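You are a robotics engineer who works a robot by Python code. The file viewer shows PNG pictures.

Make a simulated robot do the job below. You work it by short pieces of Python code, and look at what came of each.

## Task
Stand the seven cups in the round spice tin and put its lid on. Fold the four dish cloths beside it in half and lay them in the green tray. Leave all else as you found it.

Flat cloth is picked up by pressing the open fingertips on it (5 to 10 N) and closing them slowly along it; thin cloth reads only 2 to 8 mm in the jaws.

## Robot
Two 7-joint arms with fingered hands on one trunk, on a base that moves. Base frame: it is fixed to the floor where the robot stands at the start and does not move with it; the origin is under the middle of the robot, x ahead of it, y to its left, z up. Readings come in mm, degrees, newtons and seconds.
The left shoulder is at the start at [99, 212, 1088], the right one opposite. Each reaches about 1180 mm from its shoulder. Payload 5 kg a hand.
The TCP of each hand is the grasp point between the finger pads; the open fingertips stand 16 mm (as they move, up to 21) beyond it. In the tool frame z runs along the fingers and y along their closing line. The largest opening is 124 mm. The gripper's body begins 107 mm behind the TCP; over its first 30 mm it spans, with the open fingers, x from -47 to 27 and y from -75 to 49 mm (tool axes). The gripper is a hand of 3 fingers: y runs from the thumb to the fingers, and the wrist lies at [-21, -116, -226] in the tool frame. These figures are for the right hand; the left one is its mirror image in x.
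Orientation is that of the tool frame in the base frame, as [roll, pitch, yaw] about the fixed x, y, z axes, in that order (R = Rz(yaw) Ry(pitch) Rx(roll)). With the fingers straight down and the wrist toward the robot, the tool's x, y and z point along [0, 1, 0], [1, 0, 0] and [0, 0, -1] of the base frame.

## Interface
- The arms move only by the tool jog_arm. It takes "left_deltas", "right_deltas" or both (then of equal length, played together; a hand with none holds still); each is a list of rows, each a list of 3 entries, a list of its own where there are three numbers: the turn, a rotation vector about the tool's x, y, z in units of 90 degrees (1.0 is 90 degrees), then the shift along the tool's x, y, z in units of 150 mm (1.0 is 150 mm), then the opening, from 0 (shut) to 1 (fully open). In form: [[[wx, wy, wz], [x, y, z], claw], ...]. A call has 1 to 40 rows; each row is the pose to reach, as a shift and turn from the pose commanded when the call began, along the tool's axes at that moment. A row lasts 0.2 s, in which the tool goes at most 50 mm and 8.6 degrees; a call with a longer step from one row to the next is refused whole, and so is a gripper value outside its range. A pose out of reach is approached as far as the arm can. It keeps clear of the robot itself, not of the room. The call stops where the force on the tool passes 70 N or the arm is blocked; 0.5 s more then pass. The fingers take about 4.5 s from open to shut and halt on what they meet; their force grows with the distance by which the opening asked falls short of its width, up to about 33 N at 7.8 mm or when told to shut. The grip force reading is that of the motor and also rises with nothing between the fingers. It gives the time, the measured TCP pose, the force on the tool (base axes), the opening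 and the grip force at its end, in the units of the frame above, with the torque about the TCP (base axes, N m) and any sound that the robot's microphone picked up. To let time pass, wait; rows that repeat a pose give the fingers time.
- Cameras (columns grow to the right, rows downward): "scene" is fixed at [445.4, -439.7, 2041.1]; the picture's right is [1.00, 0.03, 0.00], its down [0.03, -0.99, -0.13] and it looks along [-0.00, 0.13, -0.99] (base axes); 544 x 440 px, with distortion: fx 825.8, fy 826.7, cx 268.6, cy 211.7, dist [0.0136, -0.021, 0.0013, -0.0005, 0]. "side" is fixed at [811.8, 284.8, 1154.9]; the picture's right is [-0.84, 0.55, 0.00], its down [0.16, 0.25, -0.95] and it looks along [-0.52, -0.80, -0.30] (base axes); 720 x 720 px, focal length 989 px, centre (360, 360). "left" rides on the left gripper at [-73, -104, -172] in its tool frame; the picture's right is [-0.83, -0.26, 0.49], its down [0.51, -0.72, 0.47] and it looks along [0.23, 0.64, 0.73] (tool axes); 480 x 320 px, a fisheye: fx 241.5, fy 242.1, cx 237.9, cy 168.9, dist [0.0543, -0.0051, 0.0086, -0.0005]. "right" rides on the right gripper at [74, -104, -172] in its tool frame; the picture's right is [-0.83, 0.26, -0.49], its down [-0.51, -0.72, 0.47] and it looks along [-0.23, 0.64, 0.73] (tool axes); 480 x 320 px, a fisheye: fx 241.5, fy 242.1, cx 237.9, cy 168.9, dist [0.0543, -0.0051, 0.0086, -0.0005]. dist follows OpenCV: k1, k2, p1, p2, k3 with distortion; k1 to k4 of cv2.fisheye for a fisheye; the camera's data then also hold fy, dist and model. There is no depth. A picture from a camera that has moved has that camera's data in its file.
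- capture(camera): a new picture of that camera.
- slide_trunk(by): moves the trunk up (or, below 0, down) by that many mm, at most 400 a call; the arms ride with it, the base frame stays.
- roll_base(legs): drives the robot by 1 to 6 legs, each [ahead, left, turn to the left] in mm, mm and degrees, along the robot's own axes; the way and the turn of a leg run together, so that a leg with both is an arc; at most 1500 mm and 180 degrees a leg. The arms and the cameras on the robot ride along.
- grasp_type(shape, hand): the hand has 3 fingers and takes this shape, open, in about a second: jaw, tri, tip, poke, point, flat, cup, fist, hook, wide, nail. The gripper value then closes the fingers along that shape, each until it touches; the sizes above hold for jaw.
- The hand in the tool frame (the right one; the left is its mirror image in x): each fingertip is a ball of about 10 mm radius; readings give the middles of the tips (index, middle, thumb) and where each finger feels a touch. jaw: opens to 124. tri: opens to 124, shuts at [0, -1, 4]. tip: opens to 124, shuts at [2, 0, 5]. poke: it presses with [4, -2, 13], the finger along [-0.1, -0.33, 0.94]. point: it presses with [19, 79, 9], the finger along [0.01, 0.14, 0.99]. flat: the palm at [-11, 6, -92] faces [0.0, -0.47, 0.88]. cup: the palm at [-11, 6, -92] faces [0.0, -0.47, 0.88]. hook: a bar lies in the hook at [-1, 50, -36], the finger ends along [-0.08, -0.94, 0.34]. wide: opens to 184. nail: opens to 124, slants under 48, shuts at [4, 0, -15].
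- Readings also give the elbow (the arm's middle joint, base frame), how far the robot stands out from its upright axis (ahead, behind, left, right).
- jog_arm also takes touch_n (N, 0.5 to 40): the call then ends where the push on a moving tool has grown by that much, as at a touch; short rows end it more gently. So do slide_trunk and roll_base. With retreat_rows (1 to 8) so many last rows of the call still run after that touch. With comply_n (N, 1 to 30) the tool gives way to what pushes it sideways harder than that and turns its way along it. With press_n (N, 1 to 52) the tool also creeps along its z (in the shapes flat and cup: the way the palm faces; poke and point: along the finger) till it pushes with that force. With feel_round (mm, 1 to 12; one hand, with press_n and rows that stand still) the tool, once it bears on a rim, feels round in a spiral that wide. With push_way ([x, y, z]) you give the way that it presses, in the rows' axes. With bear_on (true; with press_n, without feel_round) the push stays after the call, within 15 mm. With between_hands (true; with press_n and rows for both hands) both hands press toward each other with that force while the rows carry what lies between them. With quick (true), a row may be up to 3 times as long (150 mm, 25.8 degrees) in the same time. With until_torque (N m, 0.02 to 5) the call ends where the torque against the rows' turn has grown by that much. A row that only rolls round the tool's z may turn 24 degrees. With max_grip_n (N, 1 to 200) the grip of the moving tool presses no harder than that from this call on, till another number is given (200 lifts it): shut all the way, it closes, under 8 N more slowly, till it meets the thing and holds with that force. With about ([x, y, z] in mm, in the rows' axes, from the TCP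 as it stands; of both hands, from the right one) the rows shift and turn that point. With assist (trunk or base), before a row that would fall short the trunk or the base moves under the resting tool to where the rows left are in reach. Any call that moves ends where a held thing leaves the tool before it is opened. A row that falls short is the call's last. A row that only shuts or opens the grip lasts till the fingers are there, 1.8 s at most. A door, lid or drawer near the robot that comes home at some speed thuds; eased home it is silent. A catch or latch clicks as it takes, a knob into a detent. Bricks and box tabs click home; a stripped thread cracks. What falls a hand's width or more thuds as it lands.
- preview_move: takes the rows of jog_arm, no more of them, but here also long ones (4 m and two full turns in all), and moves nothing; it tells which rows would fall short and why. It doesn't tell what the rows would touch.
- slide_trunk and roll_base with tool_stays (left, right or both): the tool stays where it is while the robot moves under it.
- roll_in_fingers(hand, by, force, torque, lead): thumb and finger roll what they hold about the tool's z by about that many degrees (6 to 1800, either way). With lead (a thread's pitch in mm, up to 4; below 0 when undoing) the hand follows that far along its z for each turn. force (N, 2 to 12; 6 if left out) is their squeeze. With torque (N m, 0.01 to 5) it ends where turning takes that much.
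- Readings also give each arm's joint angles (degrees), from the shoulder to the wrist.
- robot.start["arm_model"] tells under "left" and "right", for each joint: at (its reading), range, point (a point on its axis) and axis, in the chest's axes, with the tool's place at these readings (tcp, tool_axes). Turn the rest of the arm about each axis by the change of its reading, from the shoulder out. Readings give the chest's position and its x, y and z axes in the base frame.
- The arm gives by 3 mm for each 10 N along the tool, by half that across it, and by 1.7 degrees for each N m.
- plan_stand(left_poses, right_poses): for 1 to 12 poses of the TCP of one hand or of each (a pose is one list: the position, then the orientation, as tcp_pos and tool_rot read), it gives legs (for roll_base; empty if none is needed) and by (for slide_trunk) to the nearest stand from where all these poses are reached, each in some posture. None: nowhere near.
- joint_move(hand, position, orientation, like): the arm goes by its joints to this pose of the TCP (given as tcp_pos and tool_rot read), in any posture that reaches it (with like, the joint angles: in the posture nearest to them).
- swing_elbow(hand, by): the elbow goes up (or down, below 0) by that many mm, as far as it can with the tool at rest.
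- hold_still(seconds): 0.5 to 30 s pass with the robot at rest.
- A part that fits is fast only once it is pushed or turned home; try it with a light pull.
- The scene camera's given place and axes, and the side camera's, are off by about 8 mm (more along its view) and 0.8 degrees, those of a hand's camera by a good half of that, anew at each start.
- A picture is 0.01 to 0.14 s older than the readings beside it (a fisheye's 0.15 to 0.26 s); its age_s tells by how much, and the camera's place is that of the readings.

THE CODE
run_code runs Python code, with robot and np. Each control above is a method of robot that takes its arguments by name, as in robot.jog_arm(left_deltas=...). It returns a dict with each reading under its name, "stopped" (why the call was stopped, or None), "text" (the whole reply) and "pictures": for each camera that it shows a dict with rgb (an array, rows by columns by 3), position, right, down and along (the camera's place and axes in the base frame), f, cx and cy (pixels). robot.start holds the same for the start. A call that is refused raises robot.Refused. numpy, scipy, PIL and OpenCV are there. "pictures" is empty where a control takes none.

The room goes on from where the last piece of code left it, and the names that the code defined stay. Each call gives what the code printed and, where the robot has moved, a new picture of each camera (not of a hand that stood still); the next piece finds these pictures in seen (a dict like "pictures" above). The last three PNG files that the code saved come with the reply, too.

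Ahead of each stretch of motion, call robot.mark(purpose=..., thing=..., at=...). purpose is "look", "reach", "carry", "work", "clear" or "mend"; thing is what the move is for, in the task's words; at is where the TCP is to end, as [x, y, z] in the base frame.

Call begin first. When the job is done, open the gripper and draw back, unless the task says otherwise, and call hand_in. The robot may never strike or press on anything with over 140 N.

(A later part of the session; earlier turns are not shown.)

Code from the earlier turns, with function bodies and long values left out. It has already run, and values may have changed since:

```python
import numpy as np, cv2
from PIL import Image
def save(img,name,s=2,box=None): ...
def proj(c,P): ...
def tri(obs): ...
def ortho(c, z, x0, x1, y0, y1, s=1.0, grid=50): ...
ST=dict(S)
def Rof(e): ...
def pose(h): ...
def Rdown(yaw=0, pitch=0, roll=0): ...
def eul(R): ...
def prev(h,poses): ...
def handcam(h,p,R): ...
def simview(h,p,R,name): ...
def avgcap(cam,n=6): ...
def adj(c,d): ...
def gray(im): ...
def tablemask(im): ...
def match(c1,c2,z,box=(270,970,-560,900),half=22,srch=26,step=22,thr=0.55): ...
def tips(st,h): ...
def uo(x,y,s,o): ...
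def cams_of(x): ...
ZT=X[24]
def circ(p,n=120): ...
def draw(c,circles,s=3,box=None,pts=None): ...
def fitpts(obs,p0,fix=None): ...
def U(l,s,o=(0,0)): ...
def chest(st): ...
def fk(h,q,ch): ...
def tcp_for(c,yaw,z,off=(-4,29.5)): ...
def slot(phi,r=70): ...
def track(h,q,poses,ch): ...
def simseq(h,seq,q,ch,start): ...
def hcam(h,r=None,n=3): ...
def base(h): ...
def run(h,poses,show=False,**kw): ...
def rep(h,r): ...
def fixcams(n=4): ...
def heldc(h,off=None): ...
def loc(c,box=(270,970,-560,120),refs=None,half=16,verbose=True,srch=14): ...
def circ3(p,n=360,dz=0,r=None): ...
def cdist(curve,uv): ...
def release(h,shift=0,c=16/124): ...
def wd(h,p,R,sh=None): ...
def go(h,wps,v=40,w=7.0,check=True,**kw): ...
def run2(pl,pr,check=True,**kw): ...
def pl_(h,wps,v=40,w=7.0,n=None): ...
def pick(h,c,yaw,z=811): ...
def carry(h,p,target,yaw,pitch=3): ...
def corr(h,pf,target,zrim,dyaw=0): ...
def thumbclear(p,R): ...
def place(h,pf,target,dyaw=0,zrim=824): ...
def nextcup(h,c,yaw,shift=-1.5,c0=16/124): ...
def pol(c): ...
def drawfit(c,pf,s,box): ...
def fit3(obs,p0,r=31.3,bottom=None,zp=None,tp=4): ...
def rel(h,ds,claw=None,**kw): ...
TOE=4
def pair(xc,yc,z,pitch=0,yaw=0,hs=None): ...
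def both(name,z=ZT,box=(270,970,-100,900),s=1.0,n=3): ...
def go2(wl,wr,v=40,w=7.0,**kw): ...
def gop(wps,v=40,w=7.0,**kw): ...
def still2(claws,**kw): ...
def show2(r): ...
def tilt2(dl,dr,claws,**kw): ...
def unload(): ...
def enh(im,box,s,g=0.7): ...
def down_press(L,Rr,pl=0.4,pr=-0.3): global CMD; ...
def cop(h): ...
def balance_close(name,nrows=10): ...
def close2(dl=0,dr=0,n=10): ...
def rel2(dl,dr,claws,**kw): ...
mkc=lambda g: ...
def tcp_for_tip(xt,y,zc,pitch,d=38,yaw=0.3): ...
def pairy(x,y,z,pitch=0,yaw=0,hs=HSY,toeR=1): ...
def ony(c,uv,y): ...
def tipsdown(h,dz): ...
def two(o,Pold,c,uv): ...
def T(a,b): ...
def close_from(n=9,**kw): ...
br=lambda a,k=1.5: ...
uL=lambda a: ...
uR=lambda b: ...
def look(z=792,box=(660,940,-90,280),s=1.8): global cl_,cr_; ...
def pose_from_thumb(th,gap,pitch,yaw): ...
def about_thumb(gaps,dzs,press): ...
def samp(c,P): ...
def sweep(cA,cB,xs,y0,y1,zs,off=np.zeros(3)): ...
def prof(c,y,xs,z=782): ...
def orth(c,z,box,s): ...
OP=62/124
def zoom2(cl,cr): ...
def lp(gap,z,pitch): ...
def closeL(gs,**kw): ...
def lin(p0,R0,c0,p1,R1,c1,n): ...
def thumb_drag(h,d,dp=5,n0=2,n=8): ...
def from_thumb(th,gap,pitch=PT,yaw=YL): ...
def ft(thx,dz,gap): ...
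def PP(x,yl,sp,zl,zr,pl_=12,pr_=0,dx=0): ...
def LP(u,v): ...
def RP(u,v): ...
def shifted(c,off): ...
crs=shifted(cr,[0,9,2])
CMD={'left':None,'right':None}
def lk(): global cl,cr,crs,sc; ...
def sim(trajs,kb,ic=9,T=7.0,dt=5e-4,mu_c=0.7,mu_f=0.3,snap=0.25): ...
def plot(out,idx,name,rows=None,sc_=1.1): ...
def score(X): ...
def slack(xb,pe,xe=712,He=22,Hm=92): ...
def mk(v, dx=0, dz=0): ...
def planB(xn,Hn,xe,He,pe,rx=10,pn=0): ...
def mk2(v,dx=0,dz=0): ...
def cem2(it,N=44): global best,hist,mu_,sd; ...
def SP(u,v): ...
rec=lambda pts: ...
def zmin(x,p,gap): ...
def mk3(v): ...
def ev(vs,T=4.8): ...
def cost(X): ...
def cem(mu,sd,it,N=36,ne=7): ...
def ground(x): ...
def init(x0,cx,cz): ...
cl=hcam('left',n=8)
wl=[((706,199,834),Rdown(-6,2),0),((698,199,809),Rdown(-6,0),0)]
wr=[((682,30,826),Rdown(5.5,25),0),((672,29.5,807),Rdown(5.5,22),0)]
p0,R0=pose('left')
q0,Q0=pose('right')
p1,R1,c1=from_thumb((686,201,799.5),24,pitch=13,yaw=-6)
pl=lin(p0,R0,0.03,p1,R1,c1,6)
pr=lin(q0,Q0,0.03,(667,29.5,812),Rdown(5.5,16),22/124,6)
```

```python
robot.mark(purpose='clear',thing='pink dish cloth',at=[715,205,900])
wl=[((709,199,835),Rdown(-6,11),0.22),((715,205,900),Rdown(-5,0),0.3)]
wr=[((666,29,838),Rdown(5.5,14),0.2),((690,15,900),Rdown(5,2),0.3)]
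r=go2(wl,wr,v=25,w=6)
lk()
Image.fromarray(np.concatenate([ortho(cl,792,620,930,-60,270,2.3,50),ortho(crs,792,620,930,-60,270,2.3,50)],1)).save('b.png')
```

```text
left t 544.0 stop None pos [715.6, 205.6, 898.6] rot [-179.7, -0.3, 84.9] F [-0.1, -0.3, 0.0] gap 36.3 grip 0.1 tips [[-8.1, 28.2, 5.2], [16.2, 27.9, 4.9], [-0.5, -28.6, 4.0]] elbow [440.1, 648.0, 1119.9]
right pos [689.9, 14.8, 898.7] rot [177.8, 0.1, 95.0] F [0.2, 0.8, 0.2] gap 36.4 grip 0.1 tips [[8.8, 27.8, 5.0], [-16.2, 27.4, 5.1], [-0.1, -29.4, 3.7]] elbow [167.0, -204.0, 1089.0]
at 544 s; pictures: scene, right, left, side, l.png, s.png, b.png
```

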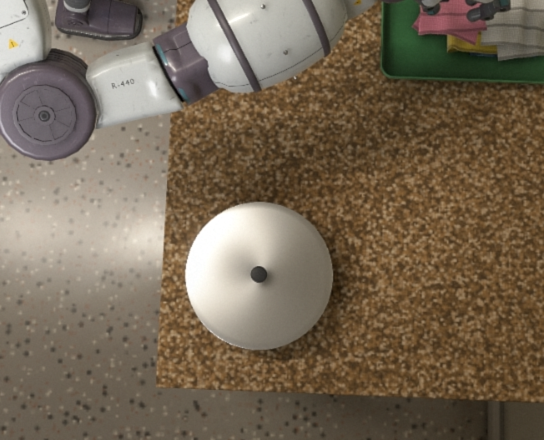

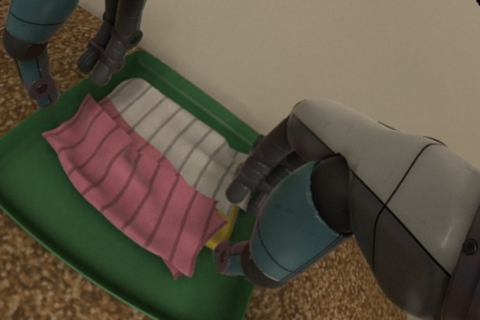

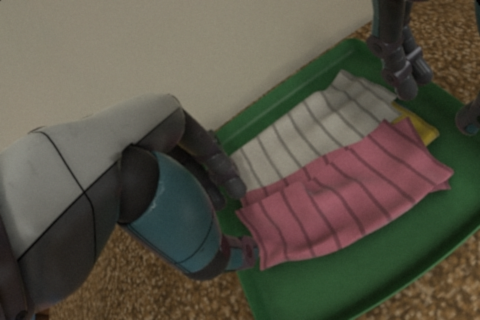

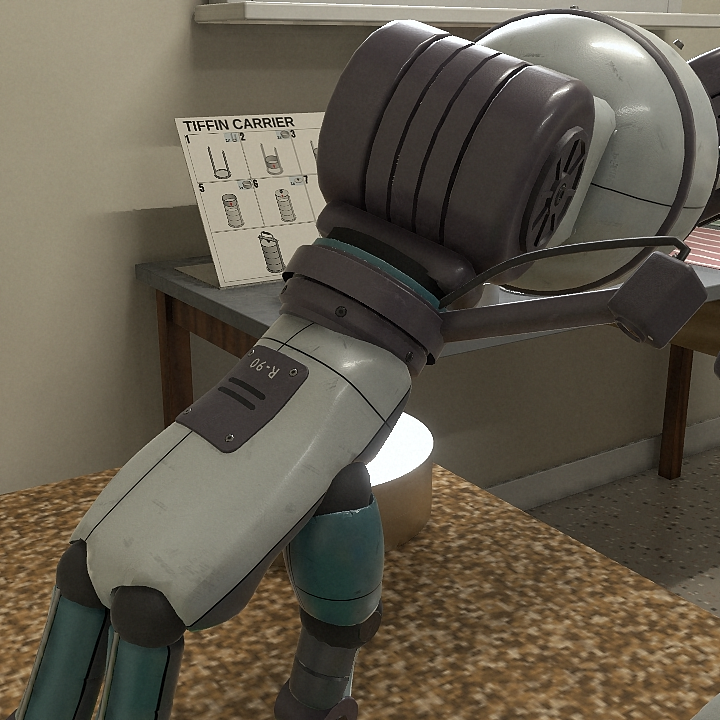

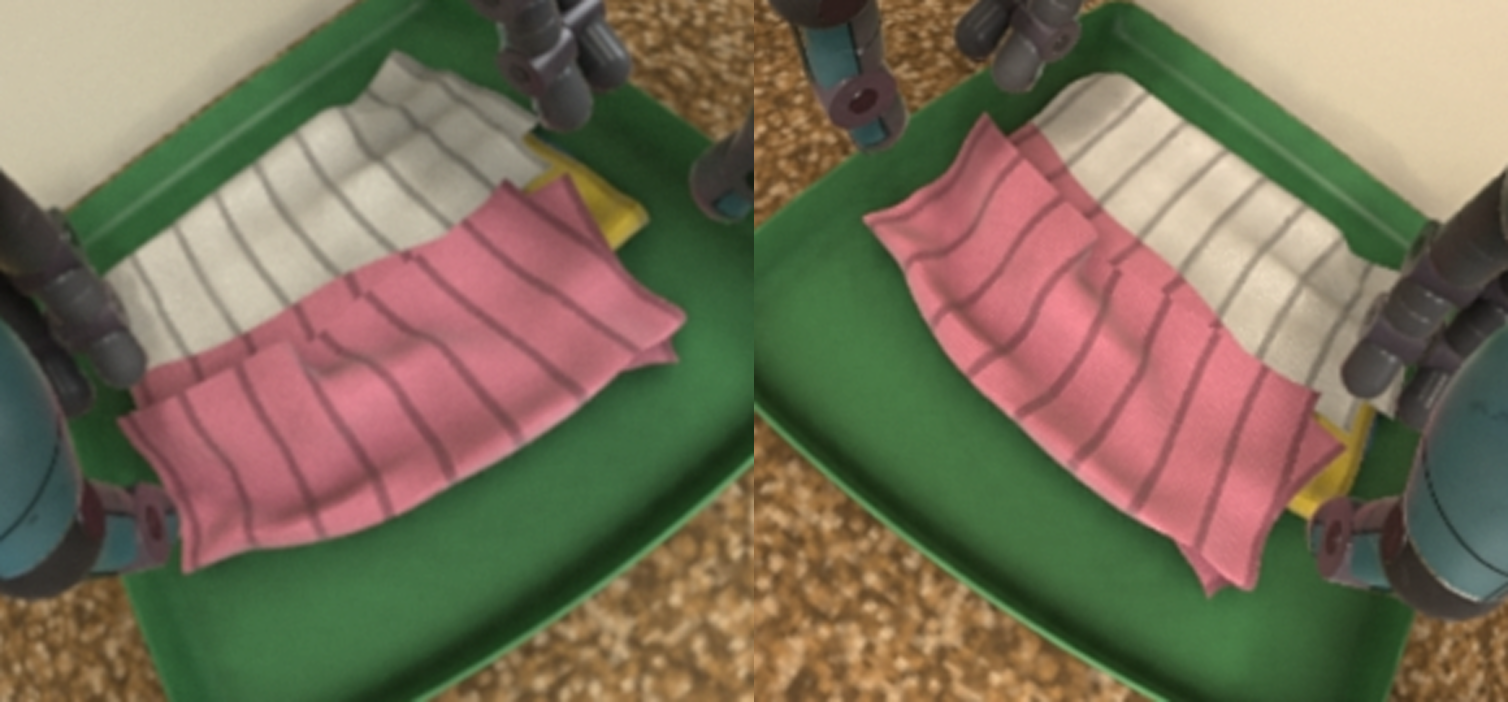

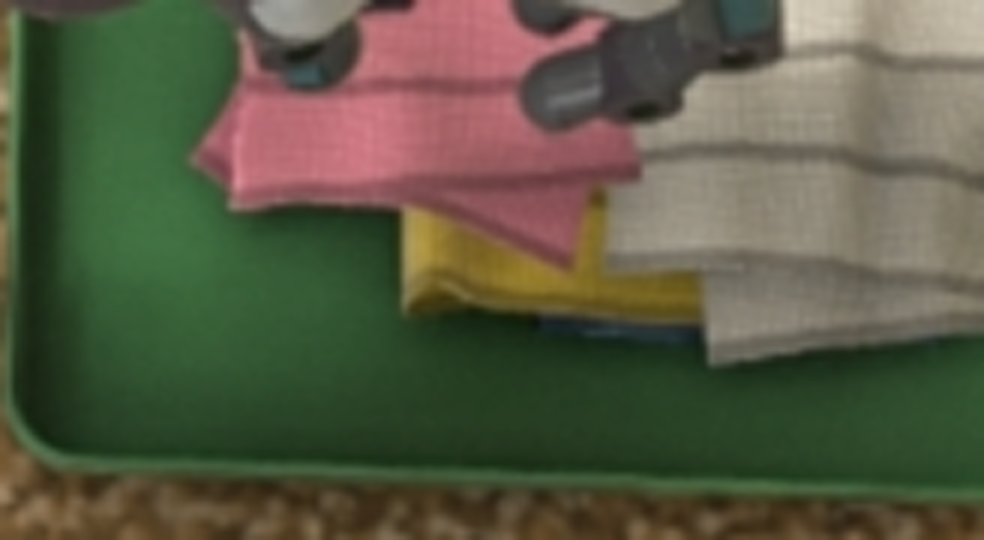

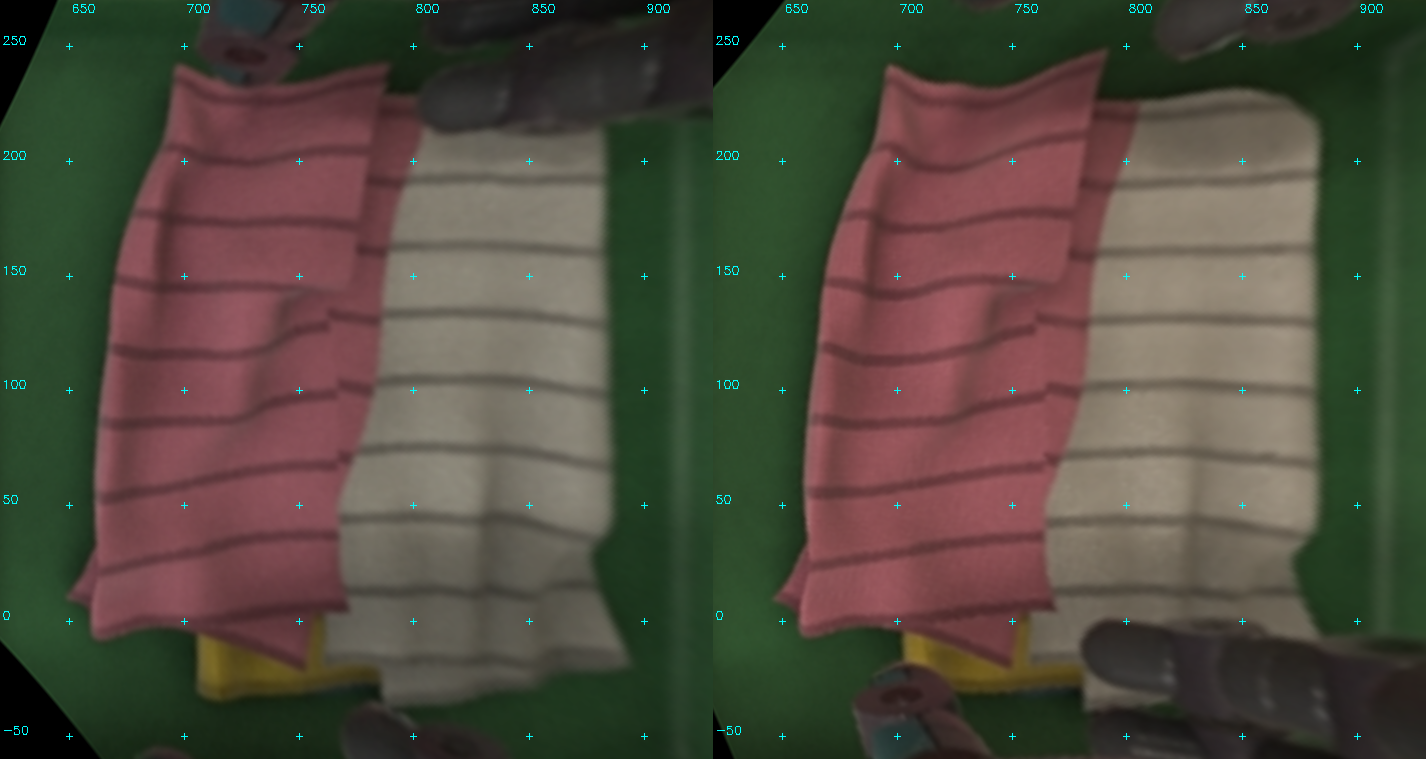

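```python
cl=hcam('left',n=8); cr=hcam('right',n=8); crs=shifted(cr,[0,9,2])
print(cl['position'],crs['position'])
pts={'topL':((119,421),(986,113)),'foldL':((184,573),(863,217)),'topR':((502,178),(1317,392)),'botR':((567,173),(1346,451)),'foldR top':((686,318),(1254,588)),'foldR bot':((679,363),(1209,598)),
's8 top end':((179,393),(1022,158)),'s7 top end':((236,365),(1060,202)),'s5 top end':((324,332),(1118,269)),'s4 top end':((366,291),(1170,296)),'white farR':((396,50),(1400,270)),'s6 bot end':((297,305),(1141,241))}
for k,(a,b) in pts.items():
    P,e=tri([(cl,LP(*a)),(crs,RP(*b))]); print(k,np.round(P,1),e)
save(br(cl['rgb'],1.9),'a.png',5.5,(220,60,470,285))
save(br(cr['rgb'],1.8),'c.png',5.5,(30,70,260,290))
```

```text
[ 610.4  143.2 1063.7] [ 579.8   68.  1061.3]
topL [774.5 234.1 812. ] [[-0.1, -0.5], [-0.4, 0.2]]
foldL [696.8 242.2 790.9] [[-0.0, -0.0], [-0.0, 0.0]]
topR [771.6   5.4 790.1] [[0.5, 1.4], [1.0, -0.9]]
botR [753.8 -24.5 784.7] [[0.5, 1.3], [1.0, -0.9]]
foldR top [660.5  -7.5 790.6] [[-0.0, -0.0], [-0.0, 0.0]]
foldR bot [648.4   7.2 784.6] [[0.1, 0.4], [0.3, -0.2]]
s8 top end [770.  201.7 807.7] [[0.1, 0.5], [0.4, -0.3]]
s7 top end [767.8 171.7 801.4] [[0.3, 1.2], [0.9, -0.7]]
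s5 top end [760.7 127.4 792.7] [[0.2, 0.6], [0.5, -0.4]]
s4 top end [767.7  98.2 789.6] [[0.1, 0.5], [0.4, -0.3]]
white farR [856.8   0.1 821.6] [[0.9, 2.1], [1.6, -1.4]]
s6 bot end [786.4 129.7 787.7] [[-0.0, -0.0], [-0.0, 0.0]]
at 544 s; pictures: a.png, c.png
```

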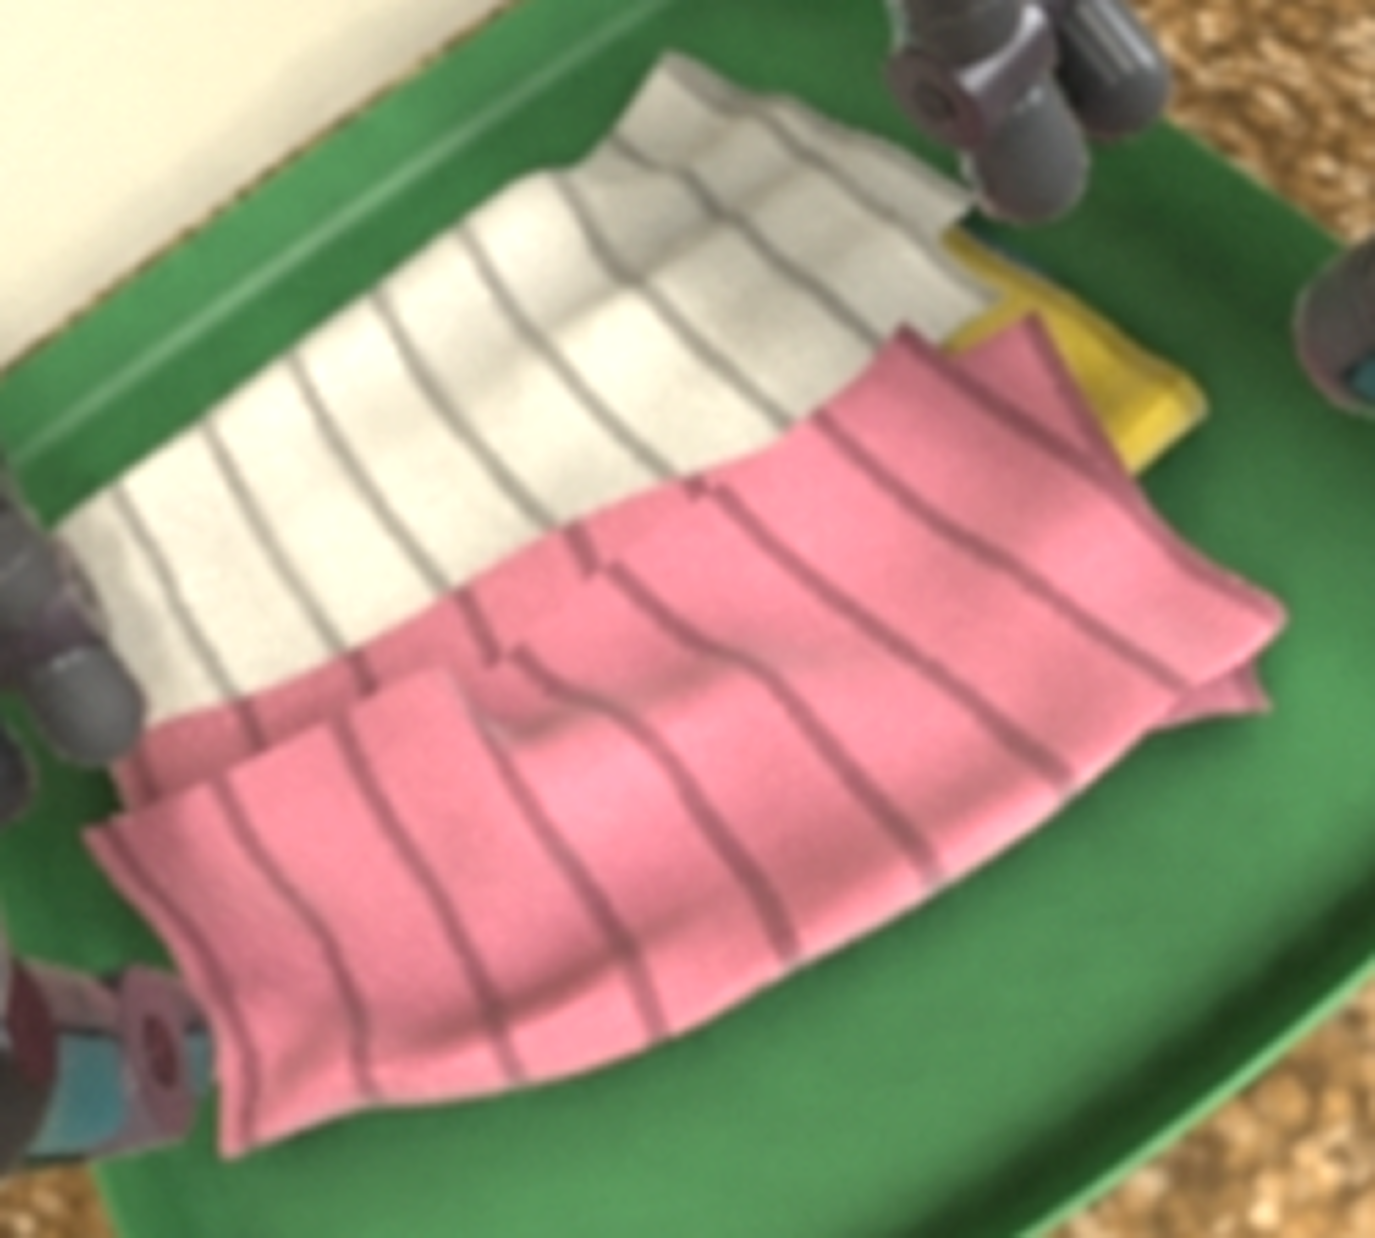

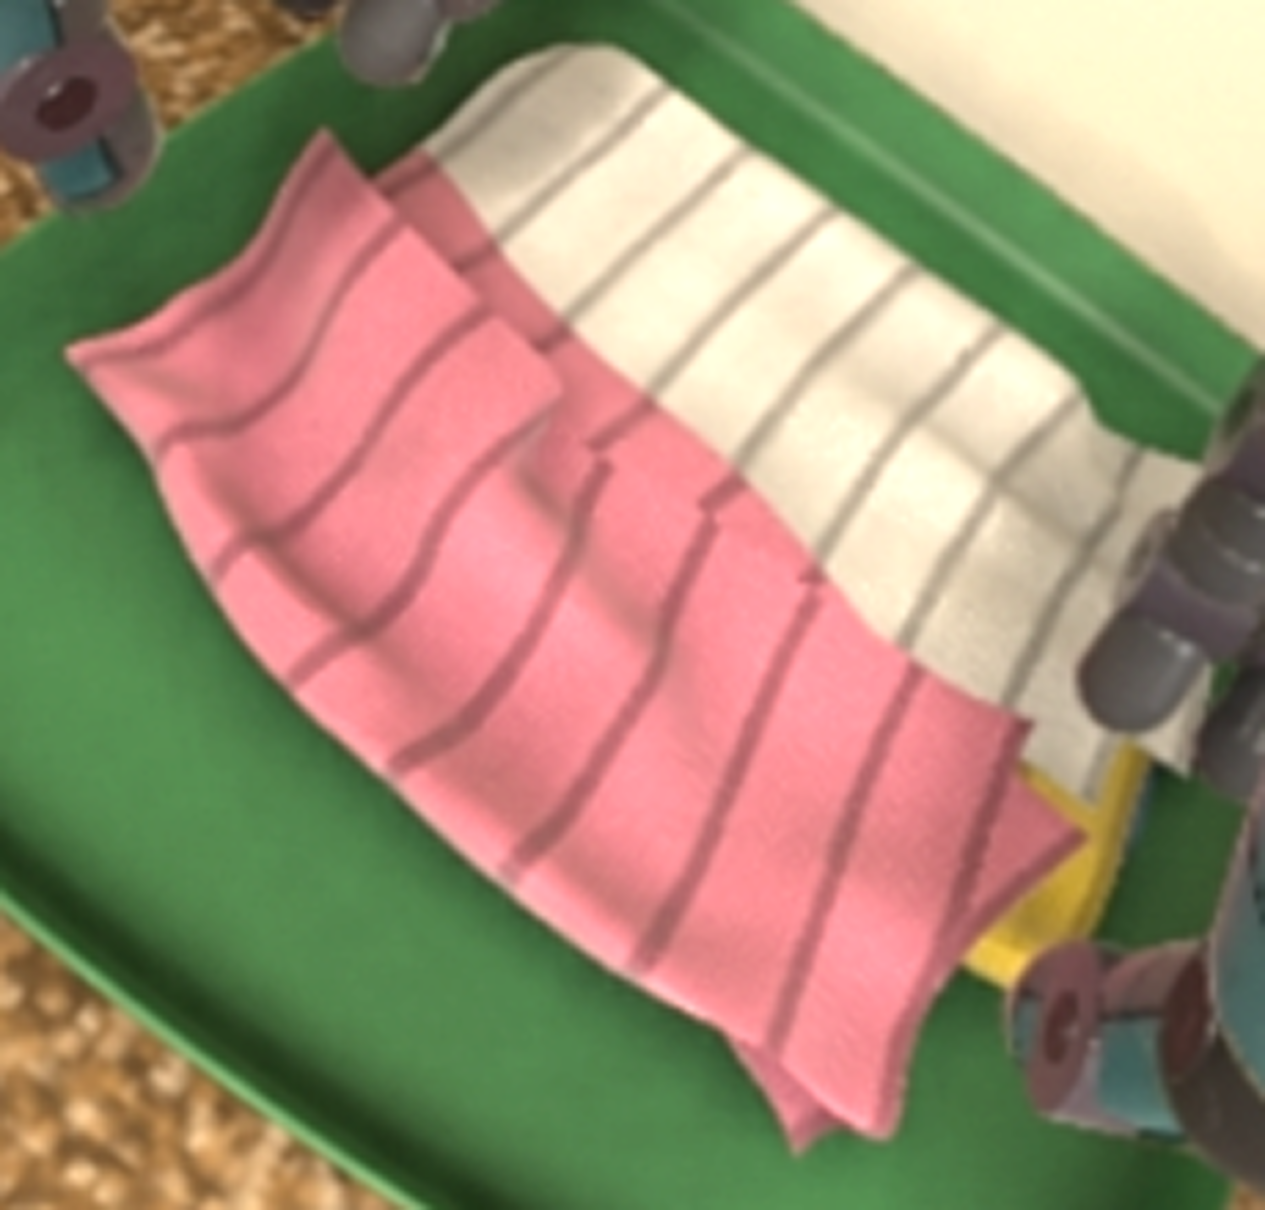

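```python
from scipy.ndimage import map_coordinates, gaussian_filter
def orth_g(c,z,xs,ys):
    Xg,Yg=np.meshgrid(xs,ys); P=np.stack([Xg,Yg,np.full_like(Xg,z)],-1).reshape(-1,3)
    uv=np.array(proj(c,P)).reshape(-1,2); g=c['rgb'].astype(float)
    return np.stack([map_coordinates(g[...,k],[uv[:,1],uv[:,0]],order=3,mode='nearest') for k in range(3)],-1).reshape(len(ys),len(xs),3)
xs=np.arange(640,900,1.); ys=np.arange(-40,255,1.); zs=np.arange(778,828,1.)
def hp(im):
    g=np.log(im[...,0]+5); return g-gaussian_filter(g,(4,1))
C=[]
for z in zs:
    a=hp(orth_g(cl,z,xs,ys)); b=hp(orth_g(crs,z,xs,ys)); s=(7,2.5)
    C.append(gaussian_filter(a*b,s)/np.sqrt(gaussian_filter(a*a,s)*gaussian_filter(b*b,s)+1e-9))
C=np.array(C); Z=zs[C.argmax(0)]
print('x   ',' '.join('%4d'%x for x in range(665,885,10)))
for y in [228,201,172,144,120,90,60,32,5,-15]:
    print('%4d'%y,' '.join('%4d'%(Z[int(y+40),x-640]-783) if C.max(0)[int(y+40),x-640]>0.7 else '   .' for x in range(665,885,10)))
```

```text
x     665  675  685  695  705  715  725  735  745  755  765  775  785  795  805  815  825  835  845  855  865  875
 228    .    .    .   -5    6    6   13    7    6    8   21    .    .    1   -1    .    .    .    .    .    .    .
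 201    .   28   11   10    6   -1   -3    4   15   25   29    .    .    3    2    0    0    2    6    .   24   15
 172    .   -5    8    2   -4   -2    6   16   22   25   24    .    3    1   -1    0    0    1    2    6   12   12
 144   -1    7    6   -1   -3    8   18   20   20   18    .    4    2    0   -1   -1   -1    0    1    2    8   11
 120   -5    9    3   -1   -1    6   14   13    8    5    2    3    2    0   -1   -1    0    1    0    1    7   11
  90    .   11    6    5    7    8    9    5    2    3    5    5    3    0    0    0    2    2    0    1    6   10
  60   17   11    7    6    4    2    1    1    2    4    5    5    2    1    1    3    6    4    1    0    7   10
  32   18   15   12   11   11    7    4    2    4    5    5    5    4    5    4    6    9    6    2    4    8   16
   5   15   14   11    8    .   12   12   11   10    9    9    9    .    .    .    .    .    .    7    .    .   -2
 -15   15   15   11    7    .    .   12    9    8   11   10    7    .    .    .    .    .    .    .    .   32   27
at 544 s; pictures: none, as the robot has not moved
```

```python
import linecache
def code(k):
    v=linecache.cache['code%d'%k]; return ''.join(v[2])
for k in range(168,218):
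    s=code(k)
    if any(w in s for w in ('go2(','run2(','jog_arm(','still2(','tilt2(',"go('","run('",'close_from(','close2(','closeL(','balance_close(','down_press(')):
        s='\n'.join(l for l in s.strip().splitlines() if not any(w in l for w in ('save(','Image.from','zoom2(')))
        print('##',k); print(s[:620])
```

```text
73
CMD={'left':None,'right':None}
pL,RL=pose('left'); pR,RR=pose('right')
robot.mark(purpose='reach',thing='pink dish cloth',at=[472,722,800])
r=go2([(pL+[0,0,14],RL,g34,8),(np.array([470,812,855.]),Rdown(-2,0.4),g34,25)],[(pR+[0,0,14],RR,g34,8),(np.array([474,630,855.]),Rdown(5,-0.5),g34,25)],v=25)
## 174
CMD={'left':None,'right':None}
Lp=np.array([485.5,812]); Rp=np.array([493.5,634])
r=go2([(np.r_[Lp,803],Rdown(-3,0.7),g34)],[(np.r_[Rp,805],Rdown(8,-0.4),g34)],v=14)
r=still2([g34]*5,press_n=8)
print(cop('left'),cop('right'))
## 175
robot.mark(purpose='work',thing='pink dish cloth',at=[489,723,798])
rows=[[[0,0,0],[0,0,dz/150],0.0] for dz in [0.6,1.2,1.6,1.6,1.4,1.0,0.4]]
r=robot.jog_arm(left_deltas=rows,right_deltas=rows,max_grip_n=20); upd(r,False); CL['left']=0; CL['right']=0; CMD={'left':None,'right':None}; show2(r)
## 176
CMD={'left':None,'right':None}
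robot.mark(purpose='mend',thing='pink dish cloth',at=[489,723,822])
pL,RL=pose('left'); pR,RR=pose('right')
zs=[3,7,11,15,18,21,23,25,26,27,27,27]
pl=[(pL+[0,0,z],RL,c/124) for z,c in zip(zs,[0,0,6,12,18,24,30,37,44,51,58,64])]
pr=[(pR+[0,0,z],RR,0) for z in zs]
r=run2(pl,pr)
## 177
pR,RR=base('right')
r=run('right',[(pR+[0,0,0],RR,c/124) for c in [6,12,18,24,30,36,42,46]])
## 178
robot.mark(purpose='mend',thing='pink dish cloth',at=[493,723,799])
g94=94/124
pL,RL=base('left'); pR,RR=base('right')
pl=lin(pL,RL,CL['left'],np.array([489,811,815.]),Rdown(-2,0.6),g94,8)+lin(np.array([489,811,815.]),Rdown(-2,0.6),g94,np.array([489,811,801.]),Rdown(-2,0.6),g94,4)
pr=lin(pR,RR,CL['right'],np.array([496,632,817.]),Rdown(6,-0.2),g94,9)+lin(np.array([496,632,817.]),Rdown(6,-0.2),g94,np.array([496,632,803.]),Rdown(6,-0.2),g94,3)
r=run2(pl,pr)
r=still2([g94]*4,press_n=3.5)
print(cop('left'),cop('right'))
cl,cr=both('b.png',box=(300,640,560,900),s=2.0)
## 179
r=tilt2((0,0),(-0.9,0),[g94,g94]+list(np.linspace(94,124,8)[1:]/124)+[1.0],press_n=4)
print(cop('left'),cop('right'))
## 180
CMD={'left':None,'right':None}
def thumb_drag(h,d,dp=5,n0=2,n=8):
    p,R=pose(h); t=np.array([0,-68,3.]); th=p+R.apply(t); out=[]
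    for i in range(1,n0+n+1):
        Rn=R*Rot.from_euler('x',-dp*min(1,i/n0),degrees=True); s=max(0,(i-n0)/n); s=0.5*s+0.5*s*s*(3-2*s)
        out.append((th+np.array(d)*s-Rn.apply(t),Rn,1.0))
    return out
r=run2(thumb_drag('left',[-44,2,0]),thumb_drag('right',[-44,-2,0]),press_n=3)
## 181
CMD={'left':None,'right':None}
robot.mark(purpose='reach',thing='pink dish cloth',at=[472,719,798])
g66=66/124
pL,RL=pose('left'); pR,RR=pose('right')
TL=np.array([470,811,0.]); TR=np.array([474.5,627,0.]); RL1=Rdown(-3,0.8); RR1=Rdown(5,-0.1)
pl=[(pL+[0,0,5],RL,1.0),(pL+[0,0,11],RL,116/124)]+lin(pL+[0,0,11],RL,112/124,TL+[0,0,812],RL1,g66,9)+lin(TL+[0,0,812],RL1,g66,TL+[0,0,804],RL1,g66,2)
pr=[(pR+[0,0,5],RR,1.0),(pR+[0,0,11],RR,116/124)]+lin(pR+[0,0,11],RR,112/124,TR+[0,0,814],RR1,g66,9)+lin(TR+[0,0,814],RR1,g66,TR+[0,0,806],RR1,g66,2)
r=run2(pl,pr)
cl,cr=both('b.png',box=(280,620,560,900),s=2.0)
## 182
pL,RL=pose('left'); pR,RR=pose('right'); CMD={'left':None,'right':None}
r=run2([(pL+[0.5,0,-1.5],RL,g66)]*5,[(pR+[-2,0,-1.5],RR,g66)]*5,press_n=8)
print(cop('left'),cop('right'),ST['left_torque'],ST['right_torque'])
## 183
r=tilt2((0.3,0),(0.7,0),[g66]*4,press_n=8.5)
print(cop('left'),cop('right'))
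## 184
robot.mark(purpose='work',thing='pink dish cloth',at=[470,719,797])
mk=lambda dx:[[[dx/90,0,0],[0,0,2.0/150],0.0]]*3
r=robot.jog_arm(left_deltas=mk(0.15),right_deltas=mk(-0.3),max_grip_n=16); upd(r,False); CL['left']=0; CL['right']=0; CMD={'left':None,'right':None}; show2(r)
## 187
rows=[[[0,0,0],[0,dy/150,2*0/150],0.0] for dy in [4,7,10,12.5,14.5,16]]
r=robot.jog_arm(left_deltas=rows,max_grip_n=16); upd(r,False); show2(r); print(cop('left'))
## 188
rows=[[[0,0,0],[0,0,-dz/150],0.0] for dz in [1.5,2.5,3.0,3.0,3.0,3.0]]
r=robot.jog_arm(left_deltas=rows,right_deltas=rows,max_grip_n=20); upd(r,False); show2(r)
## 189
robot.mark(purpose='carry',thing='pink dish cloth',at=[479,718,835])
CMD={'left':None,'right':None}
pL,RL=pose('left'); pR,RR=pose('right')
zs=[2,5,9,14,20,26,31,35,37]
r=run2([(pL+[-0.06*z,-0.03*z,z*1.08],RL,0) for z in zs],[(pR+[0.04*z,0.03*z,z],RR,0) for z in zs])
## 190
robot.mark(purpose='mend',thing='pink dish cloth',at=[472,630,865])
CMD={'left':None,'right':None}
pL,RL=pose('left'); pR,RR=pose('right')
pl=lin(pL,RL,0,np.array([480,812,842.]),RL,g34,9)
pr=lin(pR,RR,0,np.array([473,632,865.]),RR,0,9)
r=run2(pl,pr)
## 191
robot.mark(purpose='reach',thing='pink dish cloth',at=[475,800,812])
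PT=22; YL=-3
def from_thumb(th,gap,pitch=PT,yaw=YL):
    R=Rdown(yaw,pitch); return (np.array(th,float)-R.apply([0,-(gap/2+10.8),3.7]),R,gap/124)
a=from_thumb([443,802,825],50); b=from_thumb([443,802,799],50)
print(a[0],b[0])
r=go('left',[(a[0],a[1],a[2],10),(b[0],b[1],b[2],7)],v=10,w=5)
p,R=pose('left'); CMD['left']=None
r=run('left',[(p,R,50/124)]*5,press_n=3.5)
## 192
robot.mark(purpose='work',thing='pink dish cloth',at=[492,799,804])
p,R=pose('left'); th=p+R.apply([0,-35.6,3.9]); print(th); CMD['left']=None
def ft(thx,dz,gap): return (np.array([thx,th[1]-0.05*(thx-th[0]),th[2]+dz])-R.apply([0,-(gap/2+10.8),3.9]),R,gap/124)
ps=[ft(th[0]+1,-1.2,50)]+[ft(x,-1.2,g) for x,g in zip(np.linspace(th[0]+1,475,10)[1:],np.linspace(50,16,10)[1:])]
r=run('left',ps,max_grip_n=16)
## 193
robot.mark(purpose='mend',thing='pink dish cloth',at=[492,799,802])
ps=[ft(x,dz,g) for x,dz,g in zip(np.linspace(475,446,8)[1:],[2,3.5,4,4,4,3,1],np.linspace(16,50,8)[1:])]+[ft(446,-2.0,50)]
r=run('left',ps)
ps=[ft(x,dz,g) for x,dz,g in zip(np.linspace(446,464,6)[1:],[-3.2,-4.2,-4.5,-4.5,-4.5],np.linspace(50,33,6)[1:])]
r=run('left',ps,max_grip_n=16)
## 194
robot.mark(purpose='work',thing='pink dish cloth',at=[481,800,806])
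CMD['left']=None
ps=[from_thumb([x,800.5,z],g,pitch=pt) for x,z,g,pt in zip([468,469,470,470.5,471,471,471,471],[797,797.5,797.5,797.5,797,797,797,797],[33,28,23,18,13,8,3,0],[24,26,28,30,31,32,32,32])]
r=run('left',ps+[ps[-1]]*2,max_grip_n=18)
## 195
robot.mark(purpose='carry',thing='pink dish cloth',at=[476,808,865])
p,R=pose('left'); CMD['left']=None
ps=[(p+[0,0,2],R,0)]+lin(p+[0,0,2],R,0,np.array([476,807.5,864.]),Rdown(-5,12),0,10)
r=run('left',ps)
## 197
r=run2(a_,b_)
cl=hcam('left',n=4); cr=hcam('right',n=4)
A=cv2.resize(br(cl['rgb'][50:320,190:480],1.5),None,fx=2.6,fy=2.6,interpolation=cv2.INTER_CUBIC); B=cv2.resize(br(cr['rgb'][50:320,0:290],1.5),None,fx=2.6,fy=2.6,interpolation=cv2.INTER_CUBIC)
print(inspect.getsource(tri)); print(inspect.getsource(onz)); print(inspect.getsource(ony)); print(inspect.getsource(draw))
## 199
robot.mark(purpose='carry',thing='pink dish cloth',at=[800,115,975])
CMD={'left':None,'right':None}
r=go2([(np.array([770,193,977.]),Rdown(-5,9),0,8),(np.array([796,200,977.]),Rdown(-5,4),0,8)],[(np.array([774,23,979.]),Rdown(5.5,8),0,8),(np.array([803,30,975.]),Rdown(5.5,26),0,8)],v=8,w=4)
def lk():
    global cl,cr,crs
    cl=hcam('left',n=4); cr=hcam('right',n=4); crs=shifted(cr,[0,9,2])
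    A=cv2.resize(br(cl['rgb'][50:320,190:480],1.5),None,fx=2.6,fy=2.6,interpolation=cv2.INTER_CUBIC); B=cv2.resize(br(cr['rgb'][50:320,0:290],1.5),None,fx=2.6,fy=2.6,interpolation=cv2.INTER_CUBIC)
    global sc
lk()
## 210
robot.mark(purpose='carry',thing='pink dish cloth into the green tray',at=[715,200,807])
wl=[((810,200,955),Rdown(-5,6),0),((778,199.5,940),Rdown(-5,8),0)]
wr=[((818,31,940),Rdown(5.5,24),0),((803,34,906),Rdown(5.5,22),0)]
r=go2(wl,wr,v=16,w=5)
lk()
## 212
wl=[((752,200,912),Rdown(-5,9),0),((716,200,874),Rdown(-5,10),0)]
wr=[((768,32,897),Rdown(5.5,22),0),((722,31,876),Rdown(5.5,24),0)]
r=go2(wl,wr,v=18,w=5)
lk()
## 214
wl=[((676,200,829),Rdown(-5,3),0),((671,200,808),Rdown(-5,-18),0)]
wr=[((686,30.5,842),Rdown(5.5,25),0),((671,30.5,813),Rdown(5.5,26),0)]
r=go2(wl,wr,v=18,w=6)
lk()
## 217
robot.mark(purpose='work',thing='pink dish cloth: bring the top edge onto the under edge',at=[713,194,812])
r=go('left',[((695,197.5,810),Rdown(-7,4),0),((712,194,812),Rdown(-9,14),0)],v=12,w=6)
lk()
at 544 s; pictures: none, as the robot has not moved
```

```python
print('OP', OP*124, 'TOE', TOE, 'ZT', ZT)
print(pose('left')[0],pose('right')[0],ST['left_finger_gap'],ST['right_finger_gap'])
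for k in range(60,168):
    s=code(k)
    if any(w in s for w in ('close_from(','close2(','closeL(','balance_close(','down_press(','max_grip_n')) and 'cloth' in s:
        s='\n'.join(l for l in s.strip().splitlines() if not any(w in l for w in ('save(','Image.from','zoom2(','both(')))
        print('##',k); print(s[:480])
lk()
```

```text
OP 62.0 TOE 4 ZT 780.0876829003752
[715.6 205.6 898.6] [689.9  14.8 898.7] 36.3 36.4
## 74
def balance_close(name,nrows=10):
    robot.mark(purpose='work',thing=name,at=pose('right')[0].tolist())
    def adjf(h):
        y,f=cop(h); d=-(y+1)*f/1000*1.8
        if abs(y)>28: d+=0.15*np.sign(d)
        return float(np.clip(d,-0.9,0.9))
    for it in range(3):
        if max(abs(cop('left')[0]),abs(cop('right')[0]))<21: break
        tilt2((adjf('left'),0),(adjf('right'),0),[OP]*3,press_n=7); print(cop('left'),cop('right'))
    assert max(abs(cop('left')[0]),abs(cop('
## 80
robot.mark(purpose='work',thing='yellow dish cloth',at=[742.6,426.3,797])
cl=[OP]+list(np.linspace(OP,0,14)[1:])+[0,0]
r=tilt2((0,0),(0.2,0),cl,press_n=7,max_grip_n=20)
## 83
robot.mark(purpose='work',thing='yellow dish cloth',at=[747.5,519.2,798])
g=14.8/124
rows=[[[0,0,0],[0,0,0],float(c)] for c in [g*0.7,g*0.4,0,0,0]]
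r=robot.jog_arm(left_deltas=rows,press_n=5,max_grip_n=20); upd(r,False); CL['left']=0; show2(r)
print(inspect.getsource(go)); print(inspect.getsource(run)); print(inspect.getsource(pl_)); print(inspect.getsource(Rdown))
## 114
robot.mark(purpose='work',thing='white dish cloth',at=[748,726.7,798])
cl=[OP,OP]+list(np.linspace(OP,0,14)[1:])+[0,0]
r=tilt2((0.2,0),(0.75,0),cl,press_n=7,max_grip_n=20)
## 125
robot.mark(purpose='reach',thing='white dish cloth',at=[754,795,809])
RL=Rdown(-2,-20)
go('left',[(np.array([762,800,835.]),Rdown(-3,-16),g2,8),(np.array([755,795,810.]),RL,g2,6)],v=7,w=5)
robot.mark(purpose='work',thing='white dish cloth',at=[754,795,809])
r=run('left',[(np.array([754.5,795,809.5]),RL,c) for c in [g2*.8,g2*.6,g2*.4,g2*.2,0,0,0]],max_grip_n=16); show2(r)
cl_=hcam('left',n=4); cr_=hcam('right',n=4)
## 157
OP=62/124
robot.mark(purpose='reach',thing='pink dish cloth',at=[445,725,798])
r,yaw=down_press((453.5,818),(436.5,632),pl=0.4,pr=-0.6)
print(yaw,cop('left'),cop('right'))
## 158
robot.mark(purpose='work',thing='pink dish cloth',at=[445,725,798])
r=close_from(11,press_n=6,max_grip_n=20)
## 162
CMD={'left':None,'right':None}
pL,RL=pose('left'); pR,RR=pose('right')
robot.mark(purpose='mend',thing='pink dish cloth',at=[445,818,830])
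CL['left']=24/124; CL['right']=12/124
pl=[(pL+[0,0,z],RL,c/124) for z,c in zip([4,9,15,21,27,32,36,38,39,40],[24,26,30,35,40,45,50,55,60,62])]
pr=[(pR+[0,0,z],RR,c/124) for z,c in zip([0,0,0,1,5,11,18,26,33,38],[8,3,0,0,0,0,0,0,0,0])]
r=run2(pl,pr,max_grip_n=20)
at 544 s; pictures: l.png, s.png
```

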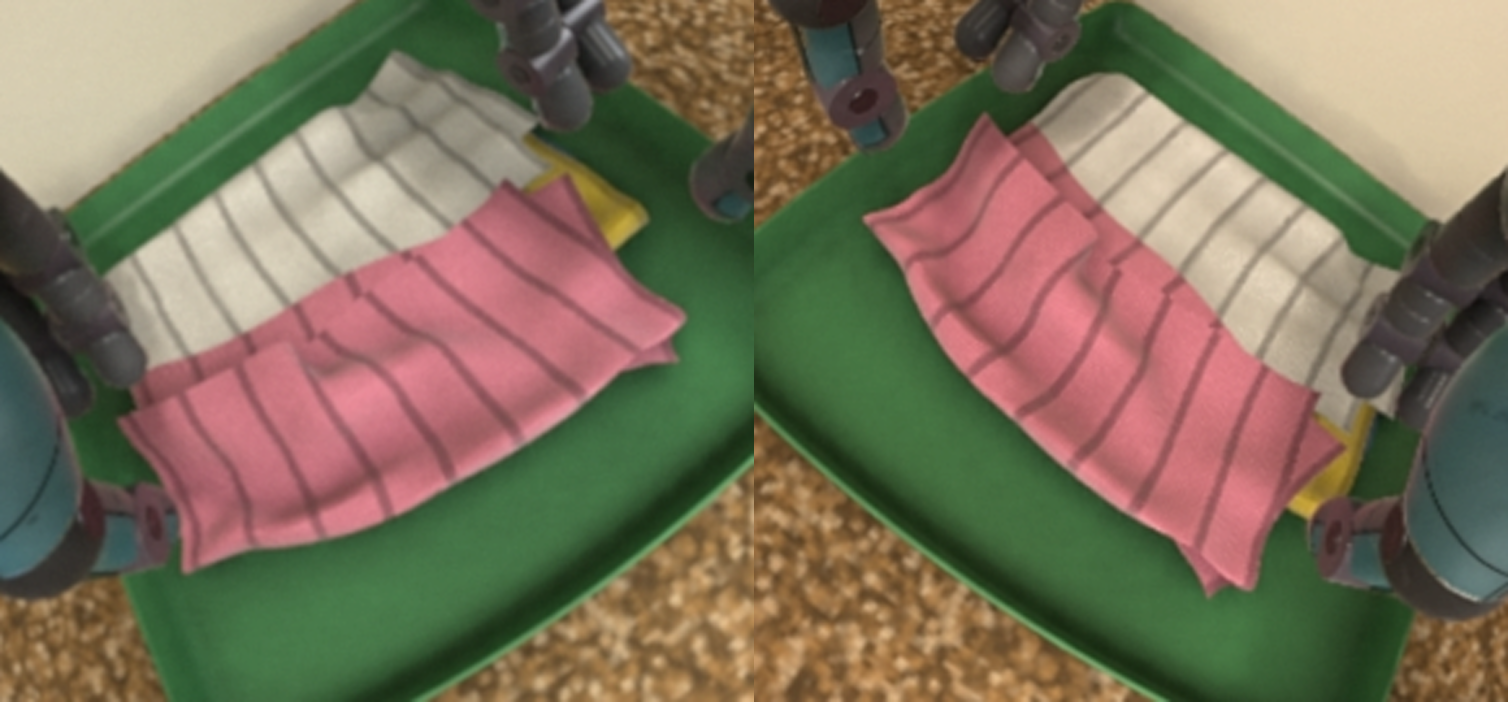

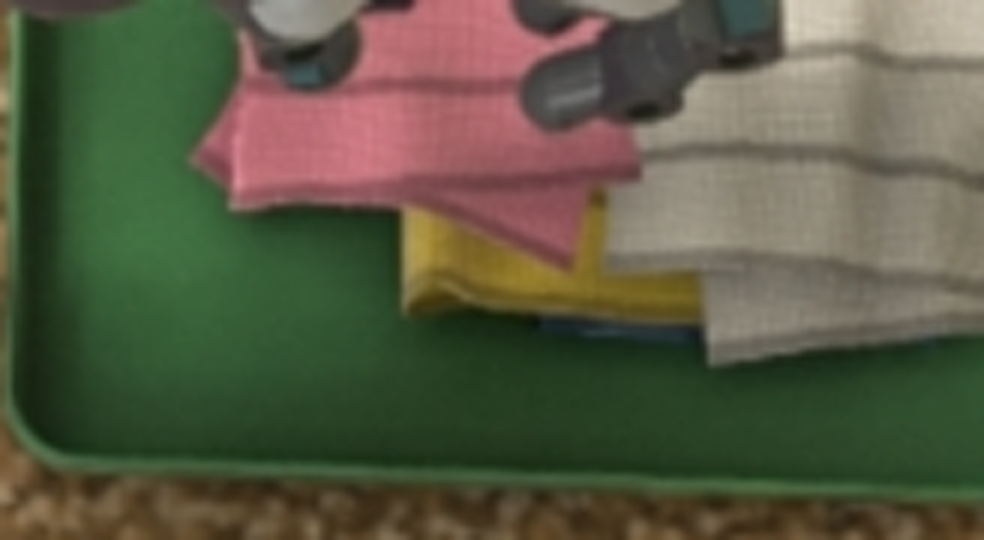

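```python
CMD={'left':None,'right':None}
a=from_thumb((735,173,850),29,pitch=-22,yaw=-5); b=from_thumb((735,173,826),29,pitch=-22,yaw=-5)
print(b[0],[np.round(b[0]+b[1].apply(t),1) for t in [(-8.5,25.3,4.7),(16,25.3,5),(0,-25.3,3.7)]])
robot.mark(purpose='mend',thing='pink dish cloth: take the top layer by its edge to refold it',at=b[0].round().tolist())
r=go('left',[(a[0],a[1],a[2],22),(b[0],b[1],b[2],10)],v=22,w=7,touch_n=3) if False else go('left',[(a[0],a[1],a[2],22),(b[0],b[1],b[2],9)],v=22,w=7)
cl=hcam('left',n=6); cr=hcam('right',n=6); crs=shifted(cr,[0,9,2])
save(br(cl['rgb'],2.0),'a.png',6,(170,90,370,290))
save(br(cr['rgb'],1.8),'c.png',8,(40,60,190,210))
```

```text
[759.7 170.8 820. ] [array([780.6, 160.5, 806.1]), array([782.6, 184.9, 805.8]), array([735., 173., 826.])]
left t 546.0 stop None pos [759.5, 170.1, 820.0] rot [-158.1, 0.1, 84.9] F [0.1, -0.2, 0.1] gap 28.9 grip 0.1 tips [[-7.9, 23.4, 4.9], [15.8, 23.7, 5.3], [-0.2, -25.2, 3.0]] elbow [449.0, 520.1, 1152.0]
at 546 s; pictures: scene, left, side, a.png, c.png
```

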